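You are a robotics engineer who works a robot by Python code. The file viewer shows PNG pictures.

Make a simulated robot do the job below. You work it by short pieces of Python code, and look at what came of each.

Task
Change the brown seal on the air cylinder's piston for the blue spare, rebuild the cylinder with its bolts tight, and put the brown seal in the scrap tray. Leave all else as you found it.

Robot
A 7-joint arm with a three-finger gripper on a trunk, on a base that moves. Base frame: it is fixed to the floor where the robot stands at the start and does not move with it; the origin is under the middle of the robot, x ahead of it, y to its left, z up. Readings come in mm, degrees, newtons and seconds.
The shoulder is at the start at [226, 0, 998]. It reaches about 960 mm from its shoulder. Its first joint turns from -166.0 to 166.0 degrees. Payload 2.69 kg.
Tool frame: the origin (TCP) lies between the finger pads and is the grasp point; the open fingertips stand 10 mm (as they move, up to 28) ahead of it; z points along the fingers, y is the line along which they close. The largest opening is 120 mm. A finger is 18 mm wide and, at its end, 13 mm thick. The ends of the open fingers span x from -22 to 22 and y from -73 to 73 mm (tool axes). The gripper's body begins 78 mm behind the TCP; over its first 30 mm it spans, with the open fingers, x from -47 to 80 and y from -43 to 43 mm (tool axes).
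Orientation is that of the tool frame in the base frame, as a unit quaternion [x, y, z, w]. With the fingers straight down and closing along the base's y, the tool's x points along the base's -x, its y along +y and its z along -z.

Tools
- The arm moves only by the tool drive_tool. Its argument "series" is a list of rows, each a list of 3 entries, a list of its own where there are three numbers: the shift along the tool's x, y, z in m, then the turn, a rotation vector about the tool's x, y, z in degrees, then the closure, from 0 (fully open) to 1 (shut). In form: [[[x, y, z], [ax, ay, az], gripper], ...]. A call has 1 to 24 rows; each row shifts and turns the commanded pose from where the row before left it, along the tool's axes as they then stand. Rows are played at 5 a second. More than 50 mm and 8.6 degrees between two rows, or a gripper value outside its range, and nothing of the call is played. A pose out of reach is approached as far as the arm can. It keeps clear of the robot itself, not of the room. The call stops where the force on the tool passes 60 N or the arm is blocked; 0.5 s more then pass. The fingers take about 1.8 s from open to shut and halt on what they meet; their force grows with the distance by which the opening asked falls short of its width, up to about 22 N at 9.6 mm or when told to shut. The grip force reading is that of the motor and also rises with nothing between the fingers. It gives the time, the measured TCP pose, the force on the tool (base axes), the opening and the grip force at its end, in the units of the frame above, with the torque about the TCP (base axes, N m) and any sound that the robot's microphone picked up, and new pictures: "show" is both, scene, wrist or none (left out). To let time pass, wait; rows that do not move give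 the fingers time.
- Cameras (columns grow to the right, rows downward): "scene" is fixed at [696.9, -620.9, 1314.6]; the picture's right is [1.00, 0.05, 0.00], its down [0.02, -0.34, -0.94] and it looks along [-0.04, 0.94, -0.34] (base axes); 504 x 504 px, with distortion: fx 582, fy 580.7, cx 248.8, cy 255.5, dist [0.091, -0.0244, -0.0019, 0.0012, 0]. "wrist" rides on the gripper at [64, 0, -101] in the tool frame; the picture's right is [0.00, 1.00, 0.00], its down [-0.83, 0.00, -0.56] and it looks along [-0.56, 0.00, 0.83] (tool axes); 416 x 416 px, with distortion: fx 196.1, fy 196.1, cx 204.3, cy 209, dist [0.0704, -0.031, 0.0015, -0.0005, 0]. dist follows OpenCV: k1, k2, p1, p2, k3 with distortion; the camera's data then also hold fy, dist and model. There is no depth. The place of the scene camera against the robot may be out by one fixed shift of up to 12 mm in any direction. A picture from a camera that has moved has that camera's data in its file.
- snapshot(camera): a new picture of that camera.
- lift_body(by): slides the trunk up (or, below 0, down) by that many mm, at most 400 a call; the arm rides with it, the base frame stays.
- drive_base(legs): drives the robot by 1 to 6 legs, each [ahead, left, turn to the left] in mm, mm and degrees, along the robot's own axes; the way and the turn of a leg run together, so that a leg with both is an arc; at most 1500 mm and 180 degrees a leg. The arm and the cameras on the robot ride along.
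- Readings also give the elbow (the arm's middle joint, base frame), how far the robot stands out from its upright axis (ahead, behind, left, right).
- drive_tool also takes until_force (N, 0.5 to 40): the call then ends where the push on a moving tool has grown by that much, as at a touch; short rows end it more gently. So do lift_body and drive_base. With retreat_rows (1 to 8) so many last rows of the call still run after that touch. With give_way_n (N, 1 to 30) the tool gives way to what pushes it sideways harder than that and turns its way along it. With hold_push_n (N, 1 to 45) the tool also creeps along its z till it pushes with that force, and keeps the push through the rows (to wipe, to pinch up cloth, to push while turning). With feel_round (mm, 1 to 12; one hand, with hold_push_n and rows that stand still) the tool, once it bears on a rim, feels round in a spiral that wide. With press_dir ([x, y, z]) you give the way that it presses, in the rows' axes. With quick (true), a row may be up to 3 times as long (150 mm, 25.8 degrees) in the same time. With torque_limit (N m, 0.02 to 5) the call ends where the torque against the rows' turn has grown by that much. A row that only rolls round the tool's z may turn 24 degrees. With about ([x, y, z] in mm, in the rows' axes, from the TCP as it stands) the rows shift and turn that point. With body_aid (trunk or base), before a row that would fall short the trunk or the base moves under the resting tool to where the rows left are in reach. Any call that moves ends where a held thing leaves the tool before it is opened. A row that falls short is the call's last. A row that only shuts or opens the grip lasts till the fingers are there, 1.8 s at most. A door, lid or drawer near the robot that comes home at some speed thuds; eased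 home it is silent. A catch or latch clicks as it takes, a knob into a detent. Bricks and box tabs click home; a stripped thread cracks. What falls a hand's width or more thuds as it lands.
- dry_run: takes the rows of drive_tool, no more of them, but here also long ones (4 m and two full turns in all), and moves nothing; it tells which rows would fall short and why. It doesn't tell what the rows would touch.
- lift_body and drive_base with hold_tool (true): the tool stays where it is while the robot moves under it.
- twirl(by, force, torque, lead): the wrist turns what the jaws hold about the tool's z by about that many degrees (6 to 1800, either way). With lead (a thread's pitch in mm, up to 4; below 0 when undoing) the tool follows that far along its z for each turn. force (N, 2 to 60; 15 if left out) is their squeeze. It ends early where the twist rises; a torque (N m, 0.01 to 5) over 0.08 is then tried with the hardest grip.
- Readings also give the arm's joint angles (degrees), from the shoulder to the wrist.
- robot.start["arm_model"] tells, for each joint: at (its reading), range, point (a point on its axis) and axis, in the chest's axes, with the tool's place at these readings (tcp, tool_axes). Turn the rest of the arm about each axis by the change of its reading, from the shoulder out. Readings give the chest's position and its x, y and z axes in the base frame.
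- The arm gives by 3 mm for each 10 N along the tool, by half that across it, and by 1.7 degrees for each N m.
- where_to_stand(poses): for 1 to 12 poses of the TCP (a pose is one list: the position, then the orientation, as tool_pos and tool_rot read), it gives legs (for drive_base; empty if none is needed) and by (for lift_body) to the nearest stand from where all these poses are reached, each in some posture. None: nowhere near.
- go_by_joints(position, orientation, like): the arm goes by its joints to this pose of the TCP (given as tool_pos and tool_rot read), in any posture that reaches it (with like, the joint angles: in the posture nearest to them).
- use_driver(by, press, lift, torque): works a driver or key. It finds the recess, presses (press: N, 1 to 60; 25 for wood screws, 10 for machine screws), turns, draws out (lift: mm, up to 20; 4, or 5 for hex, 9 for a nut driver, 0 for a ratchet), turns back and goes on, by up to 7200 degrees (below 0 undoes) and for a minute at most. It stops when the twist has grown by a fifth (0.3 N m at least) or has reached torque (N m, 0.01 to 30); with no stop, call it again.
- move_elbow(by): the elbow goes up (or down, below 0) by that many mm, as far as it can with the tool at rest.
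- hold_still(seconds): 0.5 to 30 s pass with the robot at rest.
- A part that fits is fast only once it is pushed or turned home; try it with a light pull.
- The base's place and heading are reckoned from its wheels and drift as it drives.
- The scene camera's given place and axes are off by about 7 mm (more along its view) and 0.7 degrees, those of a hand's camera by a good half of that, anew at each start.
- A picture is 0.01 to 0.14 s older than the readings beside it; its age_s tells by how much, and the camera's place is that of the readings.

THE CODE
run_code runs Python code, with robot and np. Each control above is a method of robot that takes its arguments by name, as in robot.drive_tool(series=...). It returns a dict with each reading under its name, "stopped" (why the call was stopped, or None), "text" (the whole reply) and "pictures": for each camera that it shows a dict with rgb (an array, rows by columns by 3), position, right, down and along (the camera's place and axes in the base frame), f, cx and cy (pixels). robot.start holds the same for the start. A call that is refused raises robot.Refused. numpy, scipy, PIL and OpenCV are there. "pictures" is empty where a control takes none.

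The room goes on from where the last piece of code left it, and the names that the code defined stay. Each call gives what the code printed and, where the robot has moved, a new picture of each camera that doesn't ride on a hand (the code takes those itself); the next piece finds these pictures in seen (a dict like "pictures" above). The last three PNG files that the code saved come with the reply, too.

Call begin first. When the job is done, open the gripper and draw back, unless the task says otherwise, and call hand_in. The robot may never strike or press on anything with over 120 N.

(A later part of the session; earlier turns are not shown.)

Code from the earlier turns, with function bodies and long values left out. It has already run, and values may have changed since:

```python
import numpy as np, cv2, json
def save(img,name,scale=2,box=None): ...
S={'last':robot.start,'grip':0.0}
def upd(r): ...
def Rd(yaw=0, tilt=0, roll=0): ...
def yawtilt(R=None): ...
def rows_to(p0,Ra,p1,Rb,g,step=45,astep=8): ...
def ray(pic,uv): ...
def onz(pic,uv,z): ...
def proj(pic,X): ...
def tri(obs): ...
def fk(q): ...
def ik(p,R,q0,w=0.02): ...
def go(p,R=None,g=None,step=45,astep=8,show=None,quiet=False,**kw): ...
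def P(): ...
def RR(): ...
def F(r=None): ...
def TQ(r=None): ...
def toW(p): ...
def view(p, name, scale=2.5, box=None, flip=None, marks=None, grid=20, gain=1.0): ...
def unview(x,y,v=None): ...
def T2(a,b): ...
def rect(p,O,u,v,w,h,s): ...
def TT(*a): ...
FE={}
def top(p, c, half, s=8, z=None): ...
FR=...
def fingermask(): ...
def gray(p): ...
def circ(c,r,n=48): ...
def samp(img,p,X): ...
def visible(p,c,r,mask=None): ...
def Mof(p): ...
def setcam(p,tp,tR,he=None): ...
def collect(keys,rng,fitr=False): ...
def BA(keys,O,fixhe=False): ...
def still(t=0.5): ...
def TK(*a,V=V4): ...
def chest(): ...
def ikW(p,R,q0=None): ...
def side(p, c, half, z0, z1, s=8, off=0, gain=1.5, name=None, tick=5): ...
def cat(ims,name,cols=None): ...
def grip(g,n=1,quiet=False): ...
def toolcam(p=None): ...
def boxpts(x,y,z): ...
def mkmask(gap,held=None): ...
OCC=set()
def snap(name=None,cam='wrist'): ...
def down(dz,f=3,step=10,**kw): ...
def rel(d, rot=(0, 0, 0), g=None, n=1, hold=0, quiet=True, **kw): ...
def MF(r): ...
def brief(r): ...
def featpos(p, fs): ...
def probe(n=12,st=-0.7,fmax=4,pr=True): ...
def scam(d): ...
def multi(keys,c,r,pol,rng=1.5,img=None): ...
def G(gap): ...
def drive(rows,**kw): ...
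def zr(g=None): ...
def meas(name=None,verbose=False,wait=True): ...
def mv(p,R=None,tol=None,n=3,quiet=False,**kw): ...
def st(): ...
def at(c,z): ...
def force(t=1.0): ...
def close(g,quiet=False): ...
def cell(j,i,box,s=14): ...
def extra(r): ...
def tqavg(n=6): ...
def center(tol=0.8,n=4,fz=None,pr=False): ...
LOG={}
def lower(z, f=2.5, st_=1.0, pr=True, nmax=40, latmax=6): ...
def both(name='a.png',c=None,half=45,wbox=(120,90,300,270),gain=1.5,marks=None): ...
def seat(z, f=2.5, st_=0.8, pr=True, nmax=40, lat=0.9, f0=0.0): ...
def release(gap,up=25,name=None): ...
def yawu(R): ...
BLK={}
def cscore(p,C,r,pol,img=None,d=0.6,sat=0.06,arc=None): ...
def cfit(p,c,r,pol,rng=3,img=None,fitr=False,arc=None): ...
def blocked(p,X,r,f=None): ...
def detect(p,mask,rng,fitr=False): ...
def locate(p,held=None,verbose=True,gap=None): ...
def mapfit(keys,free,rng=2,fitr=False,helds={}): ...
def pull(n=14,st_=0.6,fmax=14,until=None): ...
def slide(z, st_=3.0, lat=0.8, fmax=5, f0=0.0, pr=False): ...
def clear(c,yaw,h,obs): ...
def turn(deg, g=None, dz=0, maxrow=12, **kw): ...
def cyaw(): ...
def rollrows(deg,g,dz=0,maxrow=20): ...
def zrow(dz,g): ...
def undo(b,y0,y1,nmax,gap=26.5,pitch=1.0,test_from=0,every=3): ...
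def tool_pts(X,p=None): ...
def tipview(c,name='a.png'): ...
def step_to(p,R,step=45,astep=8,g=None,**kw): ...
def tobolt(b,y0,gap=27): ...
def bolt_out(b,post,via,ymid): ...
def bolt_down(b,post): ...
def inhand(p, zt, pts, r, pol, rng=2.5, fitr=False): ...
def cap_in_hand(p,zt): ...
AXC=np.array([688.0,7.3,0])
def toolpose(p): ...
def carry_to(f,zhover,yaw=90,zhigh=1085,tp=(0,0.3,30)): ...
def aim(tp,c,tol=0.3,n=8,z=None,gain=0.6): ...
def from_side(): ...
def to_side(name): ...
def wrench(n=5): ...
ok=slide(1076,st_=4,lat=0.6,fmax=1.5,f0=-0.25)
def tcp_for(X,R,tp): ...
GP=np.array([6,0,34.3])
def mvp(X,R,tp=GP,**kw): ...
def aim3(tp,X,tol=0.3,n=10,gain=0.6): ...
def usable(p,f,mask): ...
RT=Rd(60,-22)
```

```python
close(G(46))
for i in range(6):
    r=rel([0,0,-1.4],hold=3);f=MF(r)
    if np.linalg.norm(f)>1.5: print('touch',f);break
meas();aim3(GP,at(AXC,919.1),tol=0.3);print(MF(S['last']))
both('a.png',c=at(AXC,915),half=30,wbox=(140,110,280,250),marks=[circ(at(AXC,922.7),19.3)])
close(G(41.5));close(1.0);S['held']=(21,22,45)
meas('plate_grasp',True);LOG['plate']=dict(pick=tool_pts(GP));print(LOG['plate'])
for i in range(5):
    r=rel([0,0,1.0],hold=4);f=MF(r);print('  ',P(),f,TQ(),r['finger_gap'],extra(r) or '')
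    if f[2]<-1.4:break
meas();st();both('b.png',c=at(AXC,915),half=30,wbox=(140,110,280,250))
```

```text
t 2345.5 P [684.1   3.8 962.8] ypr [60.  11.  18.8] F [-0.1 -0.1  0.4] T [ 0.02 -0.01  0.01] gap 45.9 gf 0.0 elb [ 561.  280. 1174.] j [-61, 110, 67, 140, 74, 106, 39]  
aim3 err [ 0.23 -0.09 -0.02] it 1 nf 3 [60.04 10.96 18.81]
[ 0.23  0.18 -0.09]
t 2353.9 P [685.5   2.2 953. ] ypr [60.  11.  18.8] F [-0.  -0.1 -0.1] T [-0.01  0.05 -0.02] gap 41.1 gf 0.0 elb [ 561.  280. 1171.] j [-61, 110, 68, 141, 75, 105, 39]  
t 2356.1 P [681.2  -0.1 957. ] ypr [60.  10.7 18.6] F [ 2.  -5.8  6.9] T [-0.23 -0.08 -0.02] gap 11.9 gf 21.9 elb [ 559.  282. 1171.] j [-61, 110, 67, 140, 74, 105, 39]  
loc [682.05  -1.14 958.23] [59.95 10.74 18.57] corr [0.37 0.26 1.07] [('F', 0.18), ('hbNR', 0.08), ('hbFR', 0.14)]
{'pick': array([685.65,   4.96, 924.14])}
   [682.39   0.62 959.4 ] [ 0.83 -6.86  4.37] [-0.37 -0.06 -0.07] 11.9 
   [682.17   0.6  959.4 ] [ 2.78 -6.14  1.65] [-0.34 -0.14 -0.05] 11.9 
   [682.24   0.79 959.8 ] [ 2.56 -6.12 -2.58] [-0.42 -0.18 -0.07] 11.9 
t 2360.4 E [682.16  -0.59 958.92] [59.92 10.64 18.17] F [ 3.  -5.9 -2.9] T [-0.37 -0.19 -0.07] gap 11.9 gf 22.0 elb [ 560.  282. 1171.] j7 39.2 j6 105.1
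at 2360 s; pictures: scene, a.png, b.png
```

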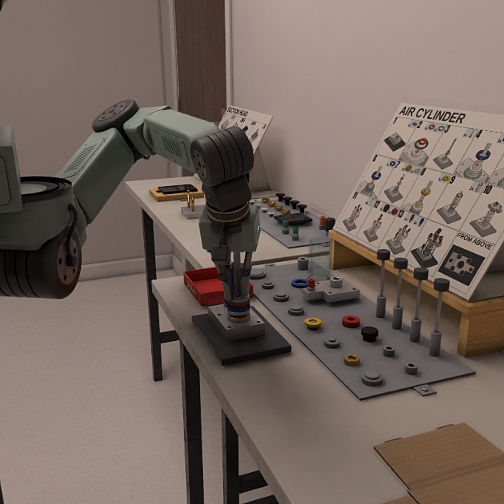

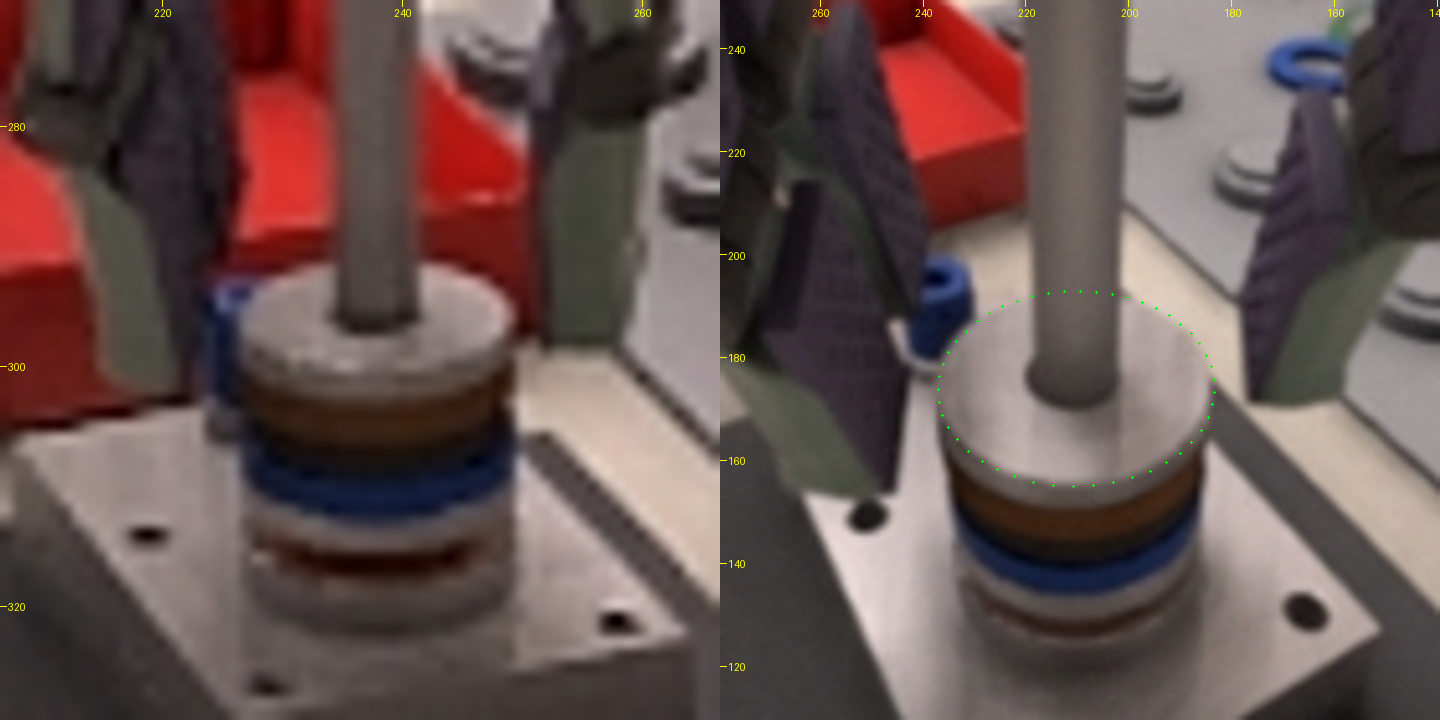

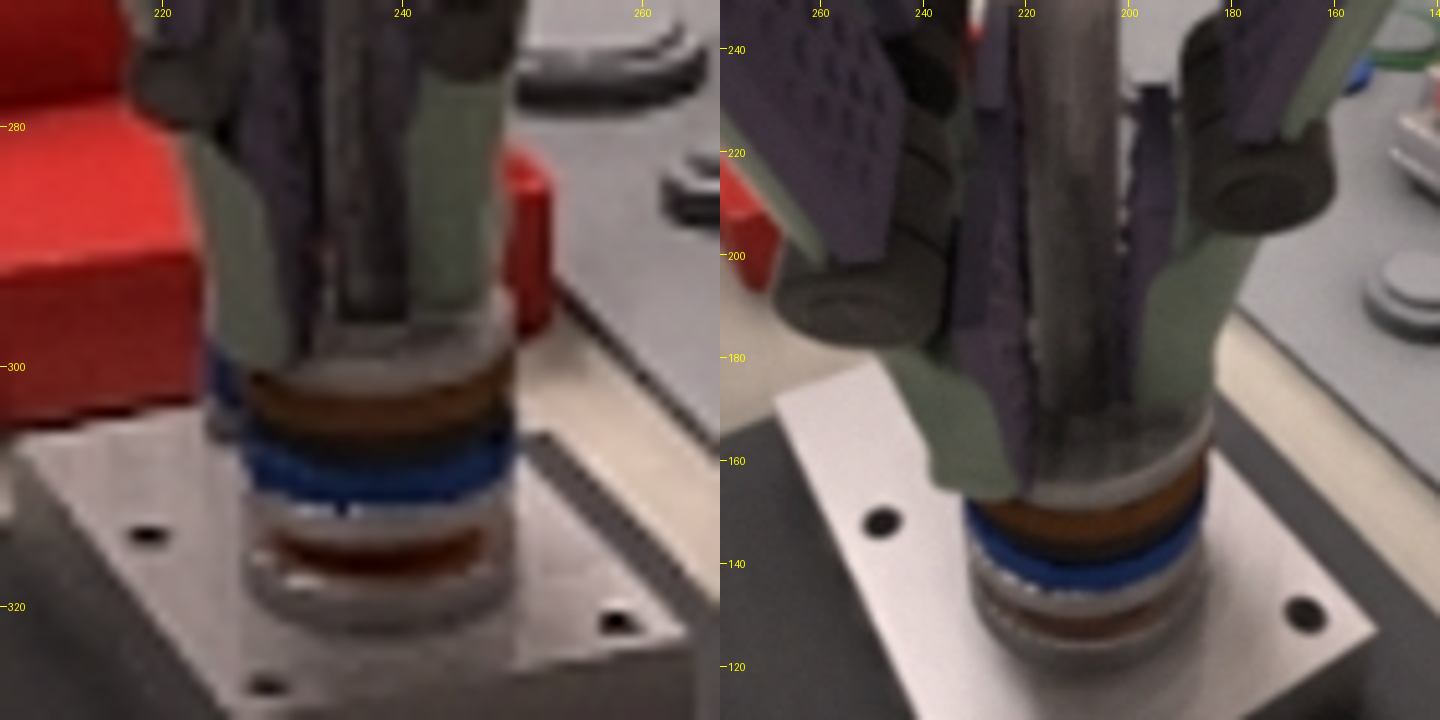

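```python
print(center(tol=0.8,n=6,fz=0.5,pr=True))
S['grip']=G(48);drive([zr()]);r=drive([zr()]*3);brief(r);S['held']=None
meas();mvp(at(AXC,930),RT)
both(c=at(AXC,915),half=30,wbox=(140,110,280,250),marks=[circ(at(AXC,922.7),19.3)])
```

```text
c [ 2.55 -6.22 -2.51] [-0.39 -0.16 -0.05]
  c [ 0.28 -5.19  0.74] [-0.28  0.01  0.  ]
  c [-0.12 -3.65  2.33] [-0.14 -0.04 -0.02]
  c [ 1.5  -2.93 -0.22] [-0.18 -0.1   0.  ]
  c [ 0.07 -2.41 -0.11] [-0.2  -0.07  0.01]
  c [ 0.2  -1.76  0.4 ] [-0.14 -0.06 -0.03]
[ 0.2  -1.76  0.4 ]
t 2369.6 P [682.4  -0.7 957.5] ypr [60.  10.5 18.9] F [-0.1 -0.3  0.6] T [ 0.03 -0.01  0.03] gap 47.6 gf 0.0 elb [ 565.  279. 1171.] j [-60, 110, 68, 140, 73, 105, 39]  
t 2371.2 E [683.25   0.83 964.82] [60.05 10.59 19.3 ] F [ 0.1 -0.1 -0. ] T [-0.03  0.01  0.03] gap 47.6 gf 0.0 elb [ 562.  276. 1178.] j7 39.4 j6 106.0
at 2371 s; pictures: scene, a.png
```

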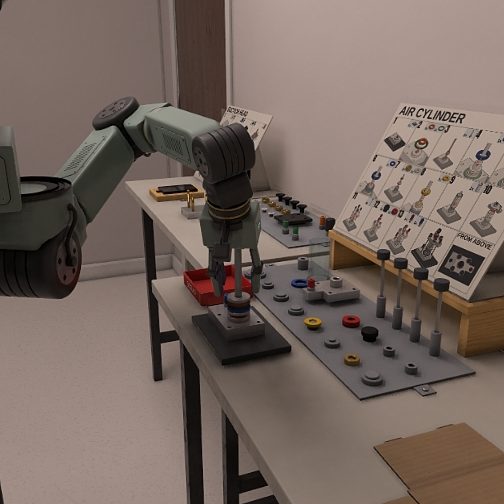

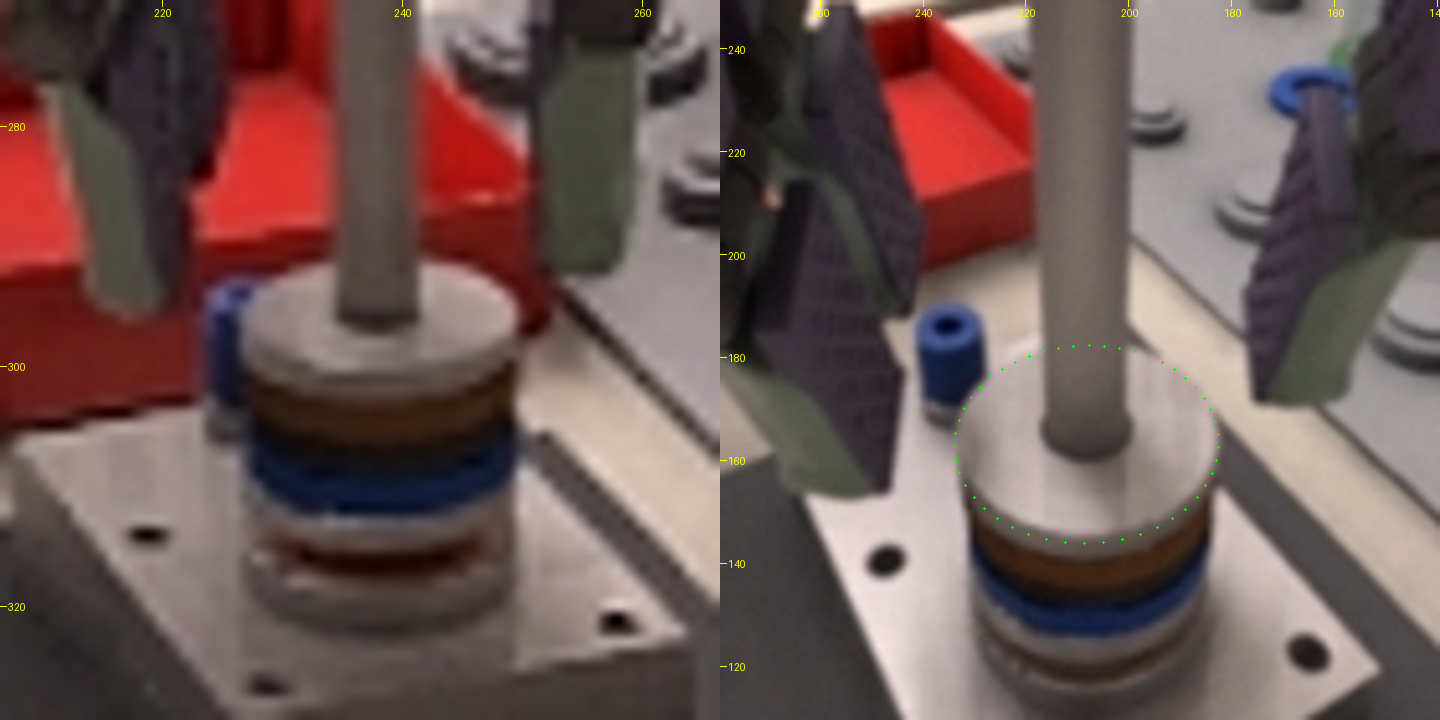

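```python
GP=np.array([6.5,0,31.0])
RT=Rd(62,-27)
mvp(at(AXC,935),RT,tp=GP,astep=2,until_force=3)
mvp(at(AXC,926),RT,tp=GP,step=4,until_force=3);aim3(GP,at(AXC,925))
close(G(45))
for i in range(4):
    r=rel([0,0,-1.3],hold=3);f=MF(r)
    if np.linalg.norm(f)>1.5: print('touch',f);break
meas();aim3(GP,at(AXC,919.0),tol=0.3);print(MF(S['last']))
close(G(41));close(G(34));S['held']=(21,22,45)
meas('plate_grasp',True);LOG['plate']=dict(pick=tool_pts(GP));print(LOG['plate'])
both('a.png',c=at(AXC,915),half=30,wbox=(140,110,280,250),marks=[circ(at(AXC,922.7),19.3)])
```

```text
t 2372.7 E [684.51  -0.59 965.26] [61.83 12.62 23.4 ] F [-0.2  0.1  0.4] T [0.01 0.01 0.  ] gap 47.6 gf 0.1 elb [ 571.  264. 1193.] j7 35.1 j6 106.6
t 2374.2 E [684.53   0.61 956.74] [62.29 12.03 23.65] F [0.2 0.2 0.1] T [-0.02 -0.   -0.01] gap 47.6 gf 0.0 elb [ 571.  265. 1190.] j7 34.5 j6 106.1
aim3 err [-0.25  0.13  0.61] it 9 nf 3 [62.25 12.03 23.59]
t 2384.7 P [683.7   0.9 956.4] ypr [62.3 12.  23.6] F [ 0.4 -0.1 -0.2] T [-0.02 -0.01 -0.03] gap 44.9 gf 0.1 elb [ 571.  260. 1190.] j [-58, 114, 70, 141, 75, 106, 34]  
aim3 err [0.19 0.58 0.22] it 9 nf 2 [62.28 12.02 23.62]
[ 0.11 -0.28  0.17]
t 2399.4 P [684.4   1.2 951.9] ypr [62.3 12.  23.6] F [ 0.1 -0.2 -0.1] T [-0.03  0.03  0.01] gap 41.1 gf 0.1 elb [ 572.  265. 1188.] j [-58, 113, 71, 141, 76, 106, 34]  
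t 2400.9 P [684.4   1.2 952. ] ypr [62.3 12.  23.6] F [ 0.3 -0.1  0.4] T [ 0.01 -0.01 -0.01] gap 37.6 gf 7.8 elb [ 572.  265. 1188.] j [-58, 113, 71, 141, 76, 106, 34]  
loc [683.91  -0.78 950.52] [62.28 12.03 23.62] corr [-0.1   0.38 -0.09] [('hbNR', 0.17), ('hbFR', 0.2)]
{'pick': array([687.67,   6.51, 919.92])}
at 2401 s; pictures: scene, a.png
```

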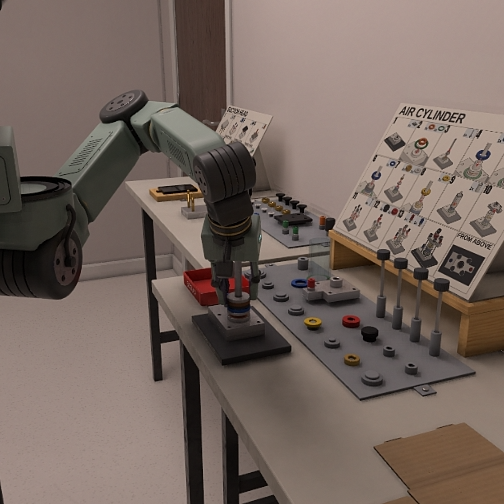

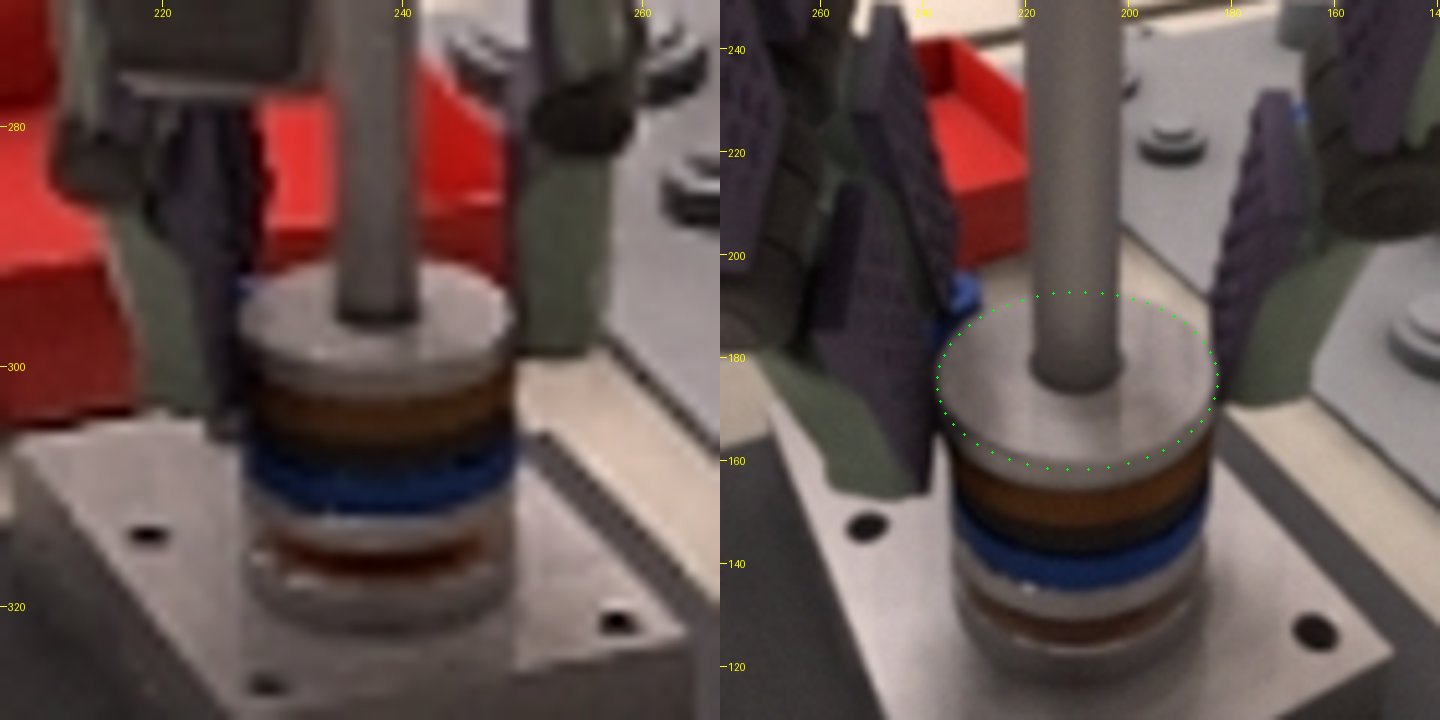

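```python
r=close(G(31))
if r['finger_gap']>36.5:
    for i in range(6):
        r=rel([0,0,1.0],hold=4);f=MF(r);print('  ',P(),f,TQ(),r['finger_gap'],extra(r) or '')
        if f[2]<-1.2:break
meas();st();both('b.png',c=at(AXC,915),half=30,wbox=(140,110,280,250))
```

```text
t 2402.9 P [684.5   1.6 952. ] ypr [62.3 12.  23.6] F [-0.7 -1.3  2.6] T [-0.01 -0.01 -0.01] gap 37.6 gf 13.0 elb [ 572.  265. 1188.] j [-58, 113, 71, 141, 76, 106, 34]  
   [684.49   1.47 952.1 ] [-0.09 -0.43  0.37] [0.   0.03 0.  ] 37.6 
   [683.81   2.19 953.2 ] [ 0.04 -0.44 -0.15] [-0.04  0.02 -0.03] 37.6 
   [684.41   2.04 953.4 ] [-0.06  0.05 -0.12] [-0.02 -0.01  0.01] 37.6 
   [684.93   2.26 954.5 ] [-0.33 -0.54 -0.57] [ 0.01 -0.    0.  ] 37.6 
   [684.72   2.78 954.8 ] [-0.23 -0.64 -0.24] [-0.02  0.03  0.01] 37.6 
   [684.64   1.83 955.1 ] [-0.23 -0.79 -0.43] [-0.01  0.   -0.01] 37.6 
t 2410.0 E [684.39   0.2  956.09] [62.22 12.07 23.61] F [-0.1 -0.7 -0.4] T [ 0.01  0.03 -0.02] gap 37.6 gf 12.4 elb [ 572.  264. 1190.] j7 34.4 j6 106.0
at 2410 s; pictures: scene, b.png
```

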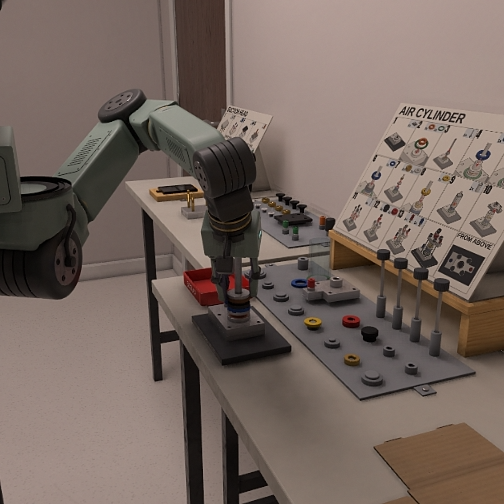

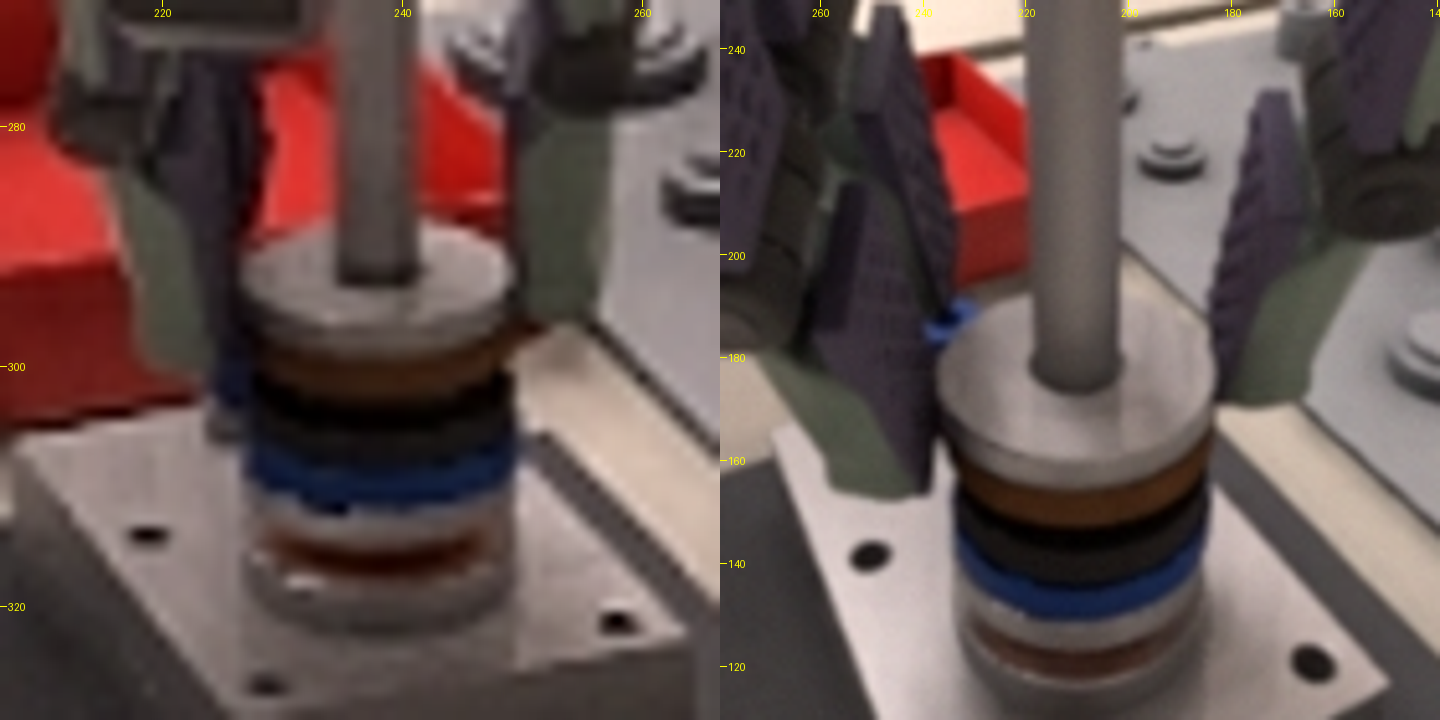

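```python
def yaw_about(tp,deg,per=1.5):
    # turn about the vertical through a tool point, following side forces
    n=int(np.ceil(abs(deg)/per))
    for i in range(n):
        ax=S['E'][1].inv().apply([0,0,1.])*deg/n
        r=drive([[[0,0,0],ax.tolist(),float(S['grip'])]]+[zr()]*2,about=(np.array(tp)+[0,0,S['delta']]).tolist())
        if extra(r): print(extra(r))
        if np.hypot(*MF(r)[:2])>1.0: center(tol=0.7,n=2)
    meas();S['Rt']=S['E'][1]
BLK['stack']=(AXC,19.5,882,912)
ok=slide(990,st_=2.5,lat=0.6,fmax=1.3,f0=-0.3)
q1=snap(None,'scene')
if ok:
    yaw_about(GP,-12);st()
    ok=slide(1050,st_=3,lat=0.6,fmax=1.3,f0=-0.3)
q2=snap(None,'scene')
cat([view(q,None,7,(205,215,275,330),gain=1.6) for q in(q1,q2)]+[view(S['pic'],None,5,(150,90,270,250),gain=1.5)],'a.png')
```

```text
worst [-0.74 -0.67  0.46] t 2423.1 E [684.77  -0.47 989.1 ] [62.29 12.04 23.63] F [-0.2 -0.1  0.2] T [ 0.01 -0.03  0.01] gap 37.6 gf 12.3 elb [ 566.  259. 1200.] j7 36.7 j6 108.6
t 2429.2 E [683.8    1.45 989.78] [50.27 16.61 20.32] F [-0.3  0.1 -0.3] T [-0.04 -0.   -0.02] gap 37.6 gf 12.8 elb [ 554.  276. 1180.] j7 47.8 j6 108.4
worst [-0.67  0.41  0.58] t 2448.6 E [ 682.43    0.73 1049.69] [50.31 16.59 20.39] F [0.1 0.5 0.1] T [-0.02  0.02 -0.02] gap 37.6 gf 12.4 elb [ 550.  272. 1203.] j7 51.7 j6 113.1
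at 2449 s; pictures: scene, a.png
```

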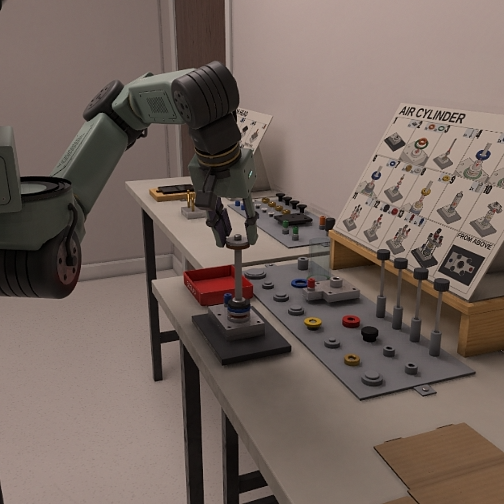

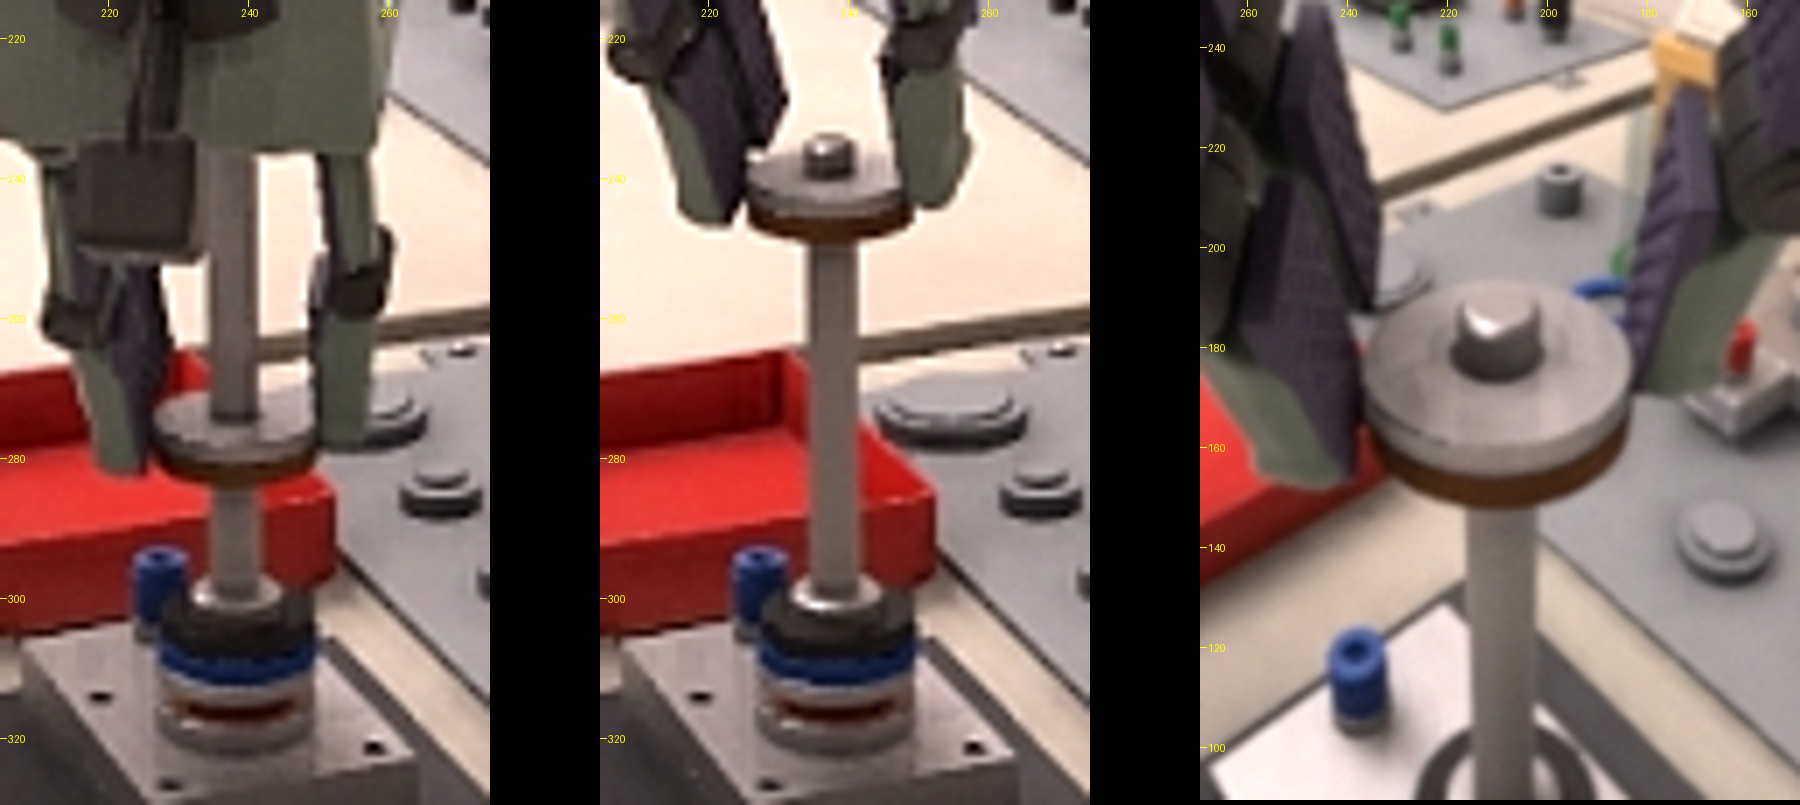

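```python
import inspect
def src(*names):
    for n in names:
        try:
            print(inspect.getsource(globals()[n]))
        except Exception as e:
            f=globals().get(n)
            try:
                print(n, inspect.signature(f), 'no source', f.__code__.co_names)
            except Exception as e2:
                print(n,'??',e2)
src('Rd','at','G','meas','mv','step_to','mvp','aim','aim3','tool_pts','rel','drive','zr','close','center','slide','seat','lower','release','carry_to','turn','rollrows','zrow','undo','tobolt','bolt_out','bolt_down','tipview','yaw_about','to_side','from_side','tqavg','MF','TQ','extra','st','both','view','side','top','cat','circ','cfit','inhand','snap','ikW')
```

```text
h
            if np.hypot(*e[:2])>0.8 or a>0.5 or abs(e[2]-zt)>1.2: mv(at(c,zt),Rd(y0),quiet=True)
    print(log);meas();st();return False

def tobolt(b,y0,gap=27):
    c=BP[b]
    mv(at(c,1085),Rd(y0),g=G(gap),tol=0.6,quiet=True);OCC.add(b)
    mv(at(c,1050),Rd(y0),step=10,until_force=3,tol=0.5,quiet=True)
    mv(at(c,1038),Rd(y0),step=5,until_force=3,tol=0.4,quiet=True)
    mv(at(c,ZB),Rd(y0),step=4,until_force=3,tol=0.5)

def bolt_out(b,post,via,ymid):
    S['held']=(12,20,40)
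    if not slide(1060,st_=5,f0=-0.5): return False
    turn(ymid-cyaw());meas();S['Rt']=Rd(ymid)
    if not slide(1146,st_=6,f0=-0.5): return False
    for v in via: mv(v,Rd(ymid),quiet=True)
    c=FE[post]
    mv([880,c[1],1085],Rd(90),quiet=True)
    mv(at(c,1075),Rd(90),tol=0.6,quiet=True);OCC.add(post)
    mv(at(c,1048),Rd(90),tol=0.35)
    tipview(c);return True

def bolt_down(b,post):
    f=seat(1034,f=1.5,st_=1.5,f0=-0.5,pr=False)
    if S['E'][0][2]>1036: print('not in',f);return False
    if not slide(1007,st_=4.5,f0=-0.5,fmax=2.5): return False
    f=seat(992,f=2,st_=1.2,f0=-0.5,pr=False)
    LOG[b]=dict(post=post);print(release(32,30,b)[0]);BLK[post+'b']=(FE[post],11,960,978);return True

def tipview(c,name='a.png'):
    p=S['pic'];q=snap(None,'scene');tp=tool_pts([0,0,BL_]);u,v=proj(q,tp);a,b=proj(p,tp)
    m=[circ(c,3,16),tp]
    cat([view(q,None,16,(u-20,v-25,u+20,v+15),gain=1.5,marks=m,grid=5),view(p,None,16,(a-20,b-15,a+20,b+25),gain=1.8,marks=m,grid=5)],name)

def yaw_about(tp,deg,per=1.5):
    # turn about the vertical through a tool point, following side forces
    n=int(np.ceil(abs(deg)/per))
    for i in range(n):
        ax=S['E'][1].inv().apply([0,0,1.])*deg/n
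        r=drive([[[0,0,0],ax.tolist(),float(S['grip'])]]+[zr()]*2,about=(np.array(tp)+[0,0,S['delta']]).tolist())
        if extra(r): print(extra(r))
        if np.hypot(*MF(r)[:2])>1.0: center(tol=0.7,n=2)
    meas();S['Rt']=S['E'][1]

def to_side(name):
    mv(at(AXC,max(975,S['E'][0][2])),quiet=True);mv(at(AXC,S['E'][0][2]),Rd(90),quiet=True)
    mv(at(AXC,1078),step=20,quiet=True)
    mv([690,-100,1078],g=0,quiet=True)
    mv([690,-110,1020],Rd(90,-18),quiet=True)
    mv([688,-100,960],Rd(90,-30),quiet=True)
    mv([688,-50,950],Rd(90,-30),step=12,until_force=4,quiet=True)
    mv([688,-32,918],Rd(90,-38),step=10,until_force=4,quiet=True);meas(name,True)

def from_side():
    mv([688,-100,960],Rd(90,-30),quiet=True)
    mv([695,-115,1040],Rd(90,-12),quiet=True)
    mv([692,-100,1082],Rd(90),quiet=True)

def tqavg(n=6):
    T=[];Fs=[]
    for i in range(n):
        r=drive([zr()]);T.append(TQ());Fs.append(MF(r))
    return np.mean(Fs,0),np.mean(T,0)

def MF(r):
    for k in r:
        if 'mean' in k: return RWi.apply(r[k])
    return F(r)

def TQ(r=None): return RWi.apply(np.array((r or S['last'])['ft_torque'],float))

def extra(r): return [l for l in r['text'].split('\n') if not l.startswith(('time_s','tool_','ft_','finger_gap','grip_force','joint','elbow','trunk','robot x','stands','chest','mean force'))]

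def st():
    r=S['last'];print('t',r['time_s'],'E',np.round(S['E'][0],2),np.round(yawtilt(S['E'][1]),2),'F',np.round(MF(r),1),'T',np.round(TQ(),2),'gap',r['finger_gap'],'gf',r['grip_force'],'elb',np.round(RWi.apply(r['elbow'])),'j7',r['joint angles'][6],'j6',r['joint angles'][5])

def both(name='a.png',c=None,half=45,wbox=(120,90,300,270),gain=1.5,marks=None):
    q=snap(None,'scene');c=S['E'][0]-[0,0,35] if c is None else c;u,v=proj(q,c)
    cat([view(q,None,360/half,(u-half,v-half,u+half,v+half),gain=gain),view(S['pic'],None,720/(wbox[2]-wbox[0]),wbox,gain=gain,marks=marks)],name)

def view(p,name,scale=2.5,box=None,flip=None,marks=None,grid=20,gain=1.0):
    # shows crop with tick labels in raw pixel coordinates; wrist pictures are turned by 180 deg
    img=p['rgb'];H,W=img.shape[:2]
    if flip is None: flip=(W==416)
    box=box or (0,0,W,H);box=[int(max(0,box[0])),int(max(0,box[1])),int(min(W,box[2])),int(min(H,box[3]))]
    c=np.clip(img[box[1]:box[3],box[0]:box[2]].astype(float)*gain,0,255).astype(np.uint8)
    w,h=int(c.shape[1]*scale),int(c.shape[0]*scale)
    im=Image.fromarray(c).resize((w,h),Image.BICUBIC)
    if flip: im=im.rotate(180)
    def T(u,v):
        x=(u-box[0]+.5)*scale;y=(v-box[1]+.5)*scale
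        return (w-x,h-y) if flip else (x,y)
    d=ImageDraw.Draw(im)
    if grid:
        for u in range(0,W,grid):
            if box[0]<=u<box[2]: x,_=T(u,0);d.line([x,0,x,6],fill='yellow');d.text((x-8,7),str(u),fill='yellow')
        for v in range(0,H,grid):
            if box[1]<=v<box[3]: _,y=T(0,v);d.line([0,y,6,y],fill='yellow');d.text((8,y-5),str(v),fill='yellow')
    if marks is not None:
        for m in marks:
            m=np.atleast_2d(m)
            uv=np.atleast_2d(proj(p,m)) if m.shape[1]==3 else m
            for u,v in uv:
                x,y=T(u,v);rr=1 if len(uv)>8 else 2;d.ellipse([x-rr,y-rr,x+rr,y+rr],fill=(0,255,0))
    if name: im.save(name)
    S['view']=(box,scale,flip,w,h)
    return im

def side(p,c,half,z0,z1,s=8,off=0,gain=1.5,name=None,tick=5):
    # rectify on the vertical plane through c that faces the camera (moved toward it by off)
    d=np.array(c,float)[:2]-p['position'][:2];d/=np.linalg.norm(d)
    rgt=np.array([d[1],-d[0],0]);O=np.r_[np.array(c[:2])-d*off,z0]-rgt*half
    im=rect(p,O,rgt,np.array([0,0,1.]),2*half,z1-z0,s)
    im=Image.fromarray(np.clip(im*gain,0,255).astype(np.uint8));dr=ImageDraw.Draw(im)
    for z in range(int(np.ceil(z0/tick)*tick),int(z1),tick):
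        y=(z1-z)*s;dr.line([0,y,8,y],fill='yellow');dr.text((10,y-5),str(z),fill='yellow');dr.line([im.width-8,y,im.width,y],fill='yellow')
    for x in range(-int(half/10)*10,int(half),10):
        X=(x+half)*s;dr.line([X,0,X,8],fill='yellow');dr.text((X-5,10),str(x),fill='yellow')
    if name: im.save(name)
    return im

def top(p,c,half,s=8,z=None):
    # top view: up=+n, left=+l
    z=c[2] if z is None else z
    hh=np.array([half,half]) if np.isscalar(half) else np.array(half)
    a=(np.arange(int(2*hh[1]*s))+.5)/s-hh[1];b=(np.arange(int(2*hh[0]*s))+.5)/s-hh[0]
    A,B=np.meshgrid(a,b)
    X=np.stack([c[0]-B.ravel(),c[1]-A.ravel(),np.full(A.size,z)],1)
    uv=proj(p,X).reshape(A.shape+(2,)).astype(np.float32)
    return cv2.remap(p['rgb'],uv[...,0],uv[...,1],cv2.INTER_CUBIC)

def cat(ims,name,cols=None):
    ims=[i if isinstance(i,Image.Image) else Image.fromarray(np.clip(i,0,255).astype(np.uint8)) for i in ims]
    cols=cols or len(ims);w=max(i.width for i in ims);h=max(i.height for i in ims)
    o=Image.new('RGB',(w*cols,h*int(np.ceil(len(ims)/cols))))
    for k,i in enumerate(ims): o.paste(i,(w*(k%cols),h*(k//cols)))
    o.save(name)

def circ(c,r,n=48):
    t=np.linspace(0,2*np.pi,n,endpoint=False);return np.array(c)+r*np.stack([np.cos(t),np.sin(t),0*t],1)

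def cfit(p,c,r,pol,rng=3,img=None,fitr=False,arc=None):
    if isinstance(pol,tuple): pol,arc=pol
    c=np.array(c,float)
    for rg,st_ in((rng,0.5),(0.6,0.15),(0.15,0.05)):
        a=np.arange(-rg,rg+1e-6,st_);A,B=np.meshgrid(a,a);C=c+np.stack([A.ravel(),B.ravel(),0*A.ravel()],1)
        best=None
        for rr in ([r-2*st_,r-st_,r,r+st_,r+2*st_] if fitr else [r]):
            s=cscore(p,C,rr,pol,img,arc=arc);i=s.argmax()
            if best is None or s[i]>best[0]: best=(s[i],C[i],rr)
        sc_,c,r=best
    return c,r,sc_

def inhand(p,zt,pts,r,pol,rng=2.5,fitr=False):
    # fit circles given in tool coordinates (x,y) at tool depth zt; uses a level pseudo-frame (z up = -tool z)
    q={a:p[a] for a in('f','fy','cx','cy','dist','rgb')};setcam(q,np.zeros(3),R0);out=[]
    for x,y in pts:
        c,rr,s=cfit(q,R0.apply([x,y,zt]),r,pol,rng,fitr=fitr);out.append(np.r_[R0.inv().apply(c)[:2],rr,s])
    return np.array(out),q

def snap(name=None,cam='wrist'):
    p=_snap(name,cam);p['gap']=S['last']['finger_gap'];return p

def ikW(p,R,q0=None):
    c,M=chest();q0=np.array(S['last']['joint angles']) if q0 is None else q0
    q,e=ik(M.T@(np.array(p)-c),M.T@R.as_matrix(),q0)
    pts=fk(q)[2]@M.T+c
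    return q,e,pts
at 2449 s; pictures: none, as the robot has not moved
```

```python
meas();st();print(tool_pts(GP),S['last']['joint angles'])
both('a.png',c=at(AXC,1015),half=40,wbox=(120,90,300,270))
view(snap(None,'scene'),'b.png',2,gain=1.3)
for yaw in (35,40,45,50):
    for z in (1030,1042,1050):
        R=Rd(yaw,-27);q,e,_=ikW(tcp_for(at(AXC,z),R,GP),R);print(yaw,z,np.round(q,1),np.round(e,2))
```

```text
t 2449.1 E [ 682.41    0.74 1049.68] [50.32 16.59 20.39] F [-0.1 -0.1 -0.4] T [ 0.    0.01 -0.01] gap 37.6 gf 12.7 elb [ 550.  272. 1203.] j7 51.7 j6 113.1
[ 687.55    7.08 1019.08] [-61.8, 114.5, 53.2, 135.1, 67.8, 113.1, 51.7]
35 1030 [-63.5 110.   47.2 137.2  69.6 113.   66.6] 0.0
35 1042 [-64.  111.4  46.  135.7  68.4 113.   67.8] 0.0
35 1050 [-64.4 112.4  45.3 134.6  67.6 113.   68.5] 0.0
40 1030 [-63.1 112.1  48.8 136.2  68.7 113.   61.9] 0.0
40 1042 [-63.7 113.5  47.6 134.7  67.5 113.   63.1] 0.0
40 1050 [-64.2 114.5  46.9 133.6  66.7 113.   63.9] 0.0
45 1030 [-62.7 114.1  50.4 135.1  67.7 113.   57.2] 0.0
45 1042 [-63.4 115.6  49.2 133.6  66.5 113.   58.5] 0.0
45 1050 [-63.9 116.5  48.5 132.5  65.7 113.   59.4] 0.0
50 1030 [-62.2 116.   52.  133.9  66.6 113.   52.7] 0.0
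50 1042 [-63.  117.5  50.8 132.4  65.4 113.   54. ] 0.0
50 1050 [-63.5 118.5  50.1 131.4  64.7 113.   55. ] 0.0
at 2449 s; pictures: scene, a.png, b.png
```

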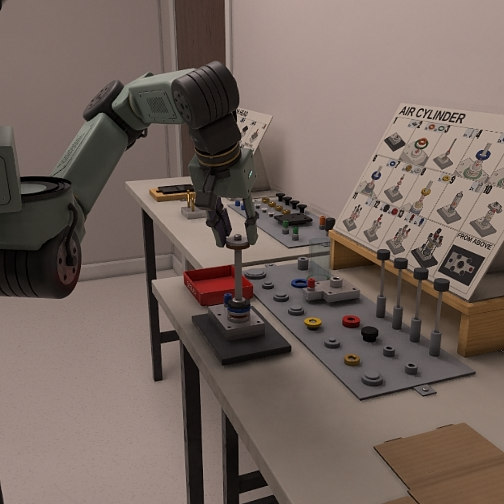

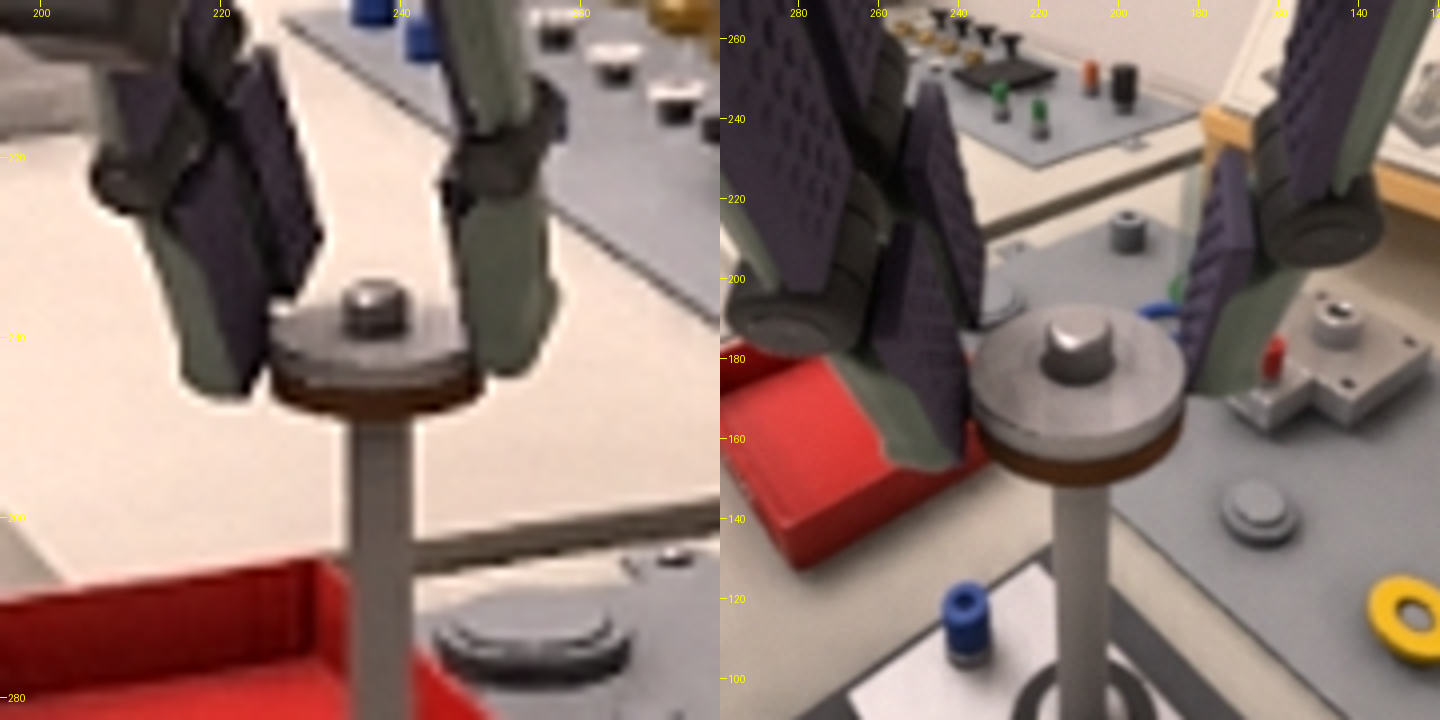

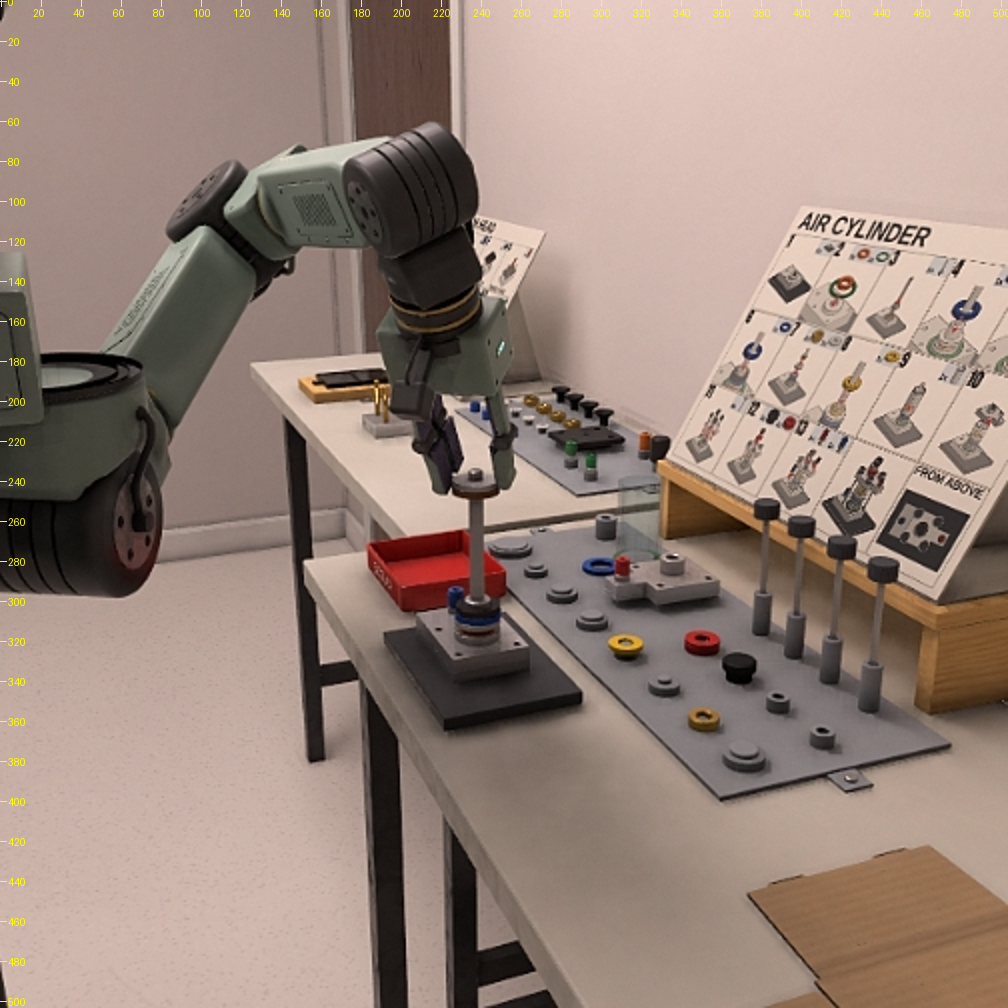

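```python
yaw_about(GP,-6);st();print(tool_pts(GP))
ok=slide(1076,st_=2.5,f0=-0.3,fmax=3)
print(tool_pts(GP),S['last']['joint angles'])
both('a.png',c=at(AXC,1035),half=40,wbox=(120,90,300,270))
```

```text
t 2452.4 E [ 681.68    1.4  1049.54] [44.31 18.73 18.43] F [-0.2  0.   0. ] T [-0.05  0.    0.02] gap 37.6 gf 12.9 elb [ 543.  280. 1198.] j7 57.6 j6 111.6
[ 687.47    7.15 1018.94]
worst [-0.19 -0.33  0.45] t 2462.8 E [ 682.35    0.94 1075.96] [44.33 18.68 18.5 ] F [-0.4  0.  -0.4] T [0. 0. 0.] gap 37.6 gf 12.4 elb [ 529.  272. 1214.] j7 60.3 j6 112.1
[ 688.12    6.73 1045.36] [-64.5, 116.2, 49.0, 133.2, 66.2, 112.1, 60.3]
at 2463 s; pictures: scene, a.png
```

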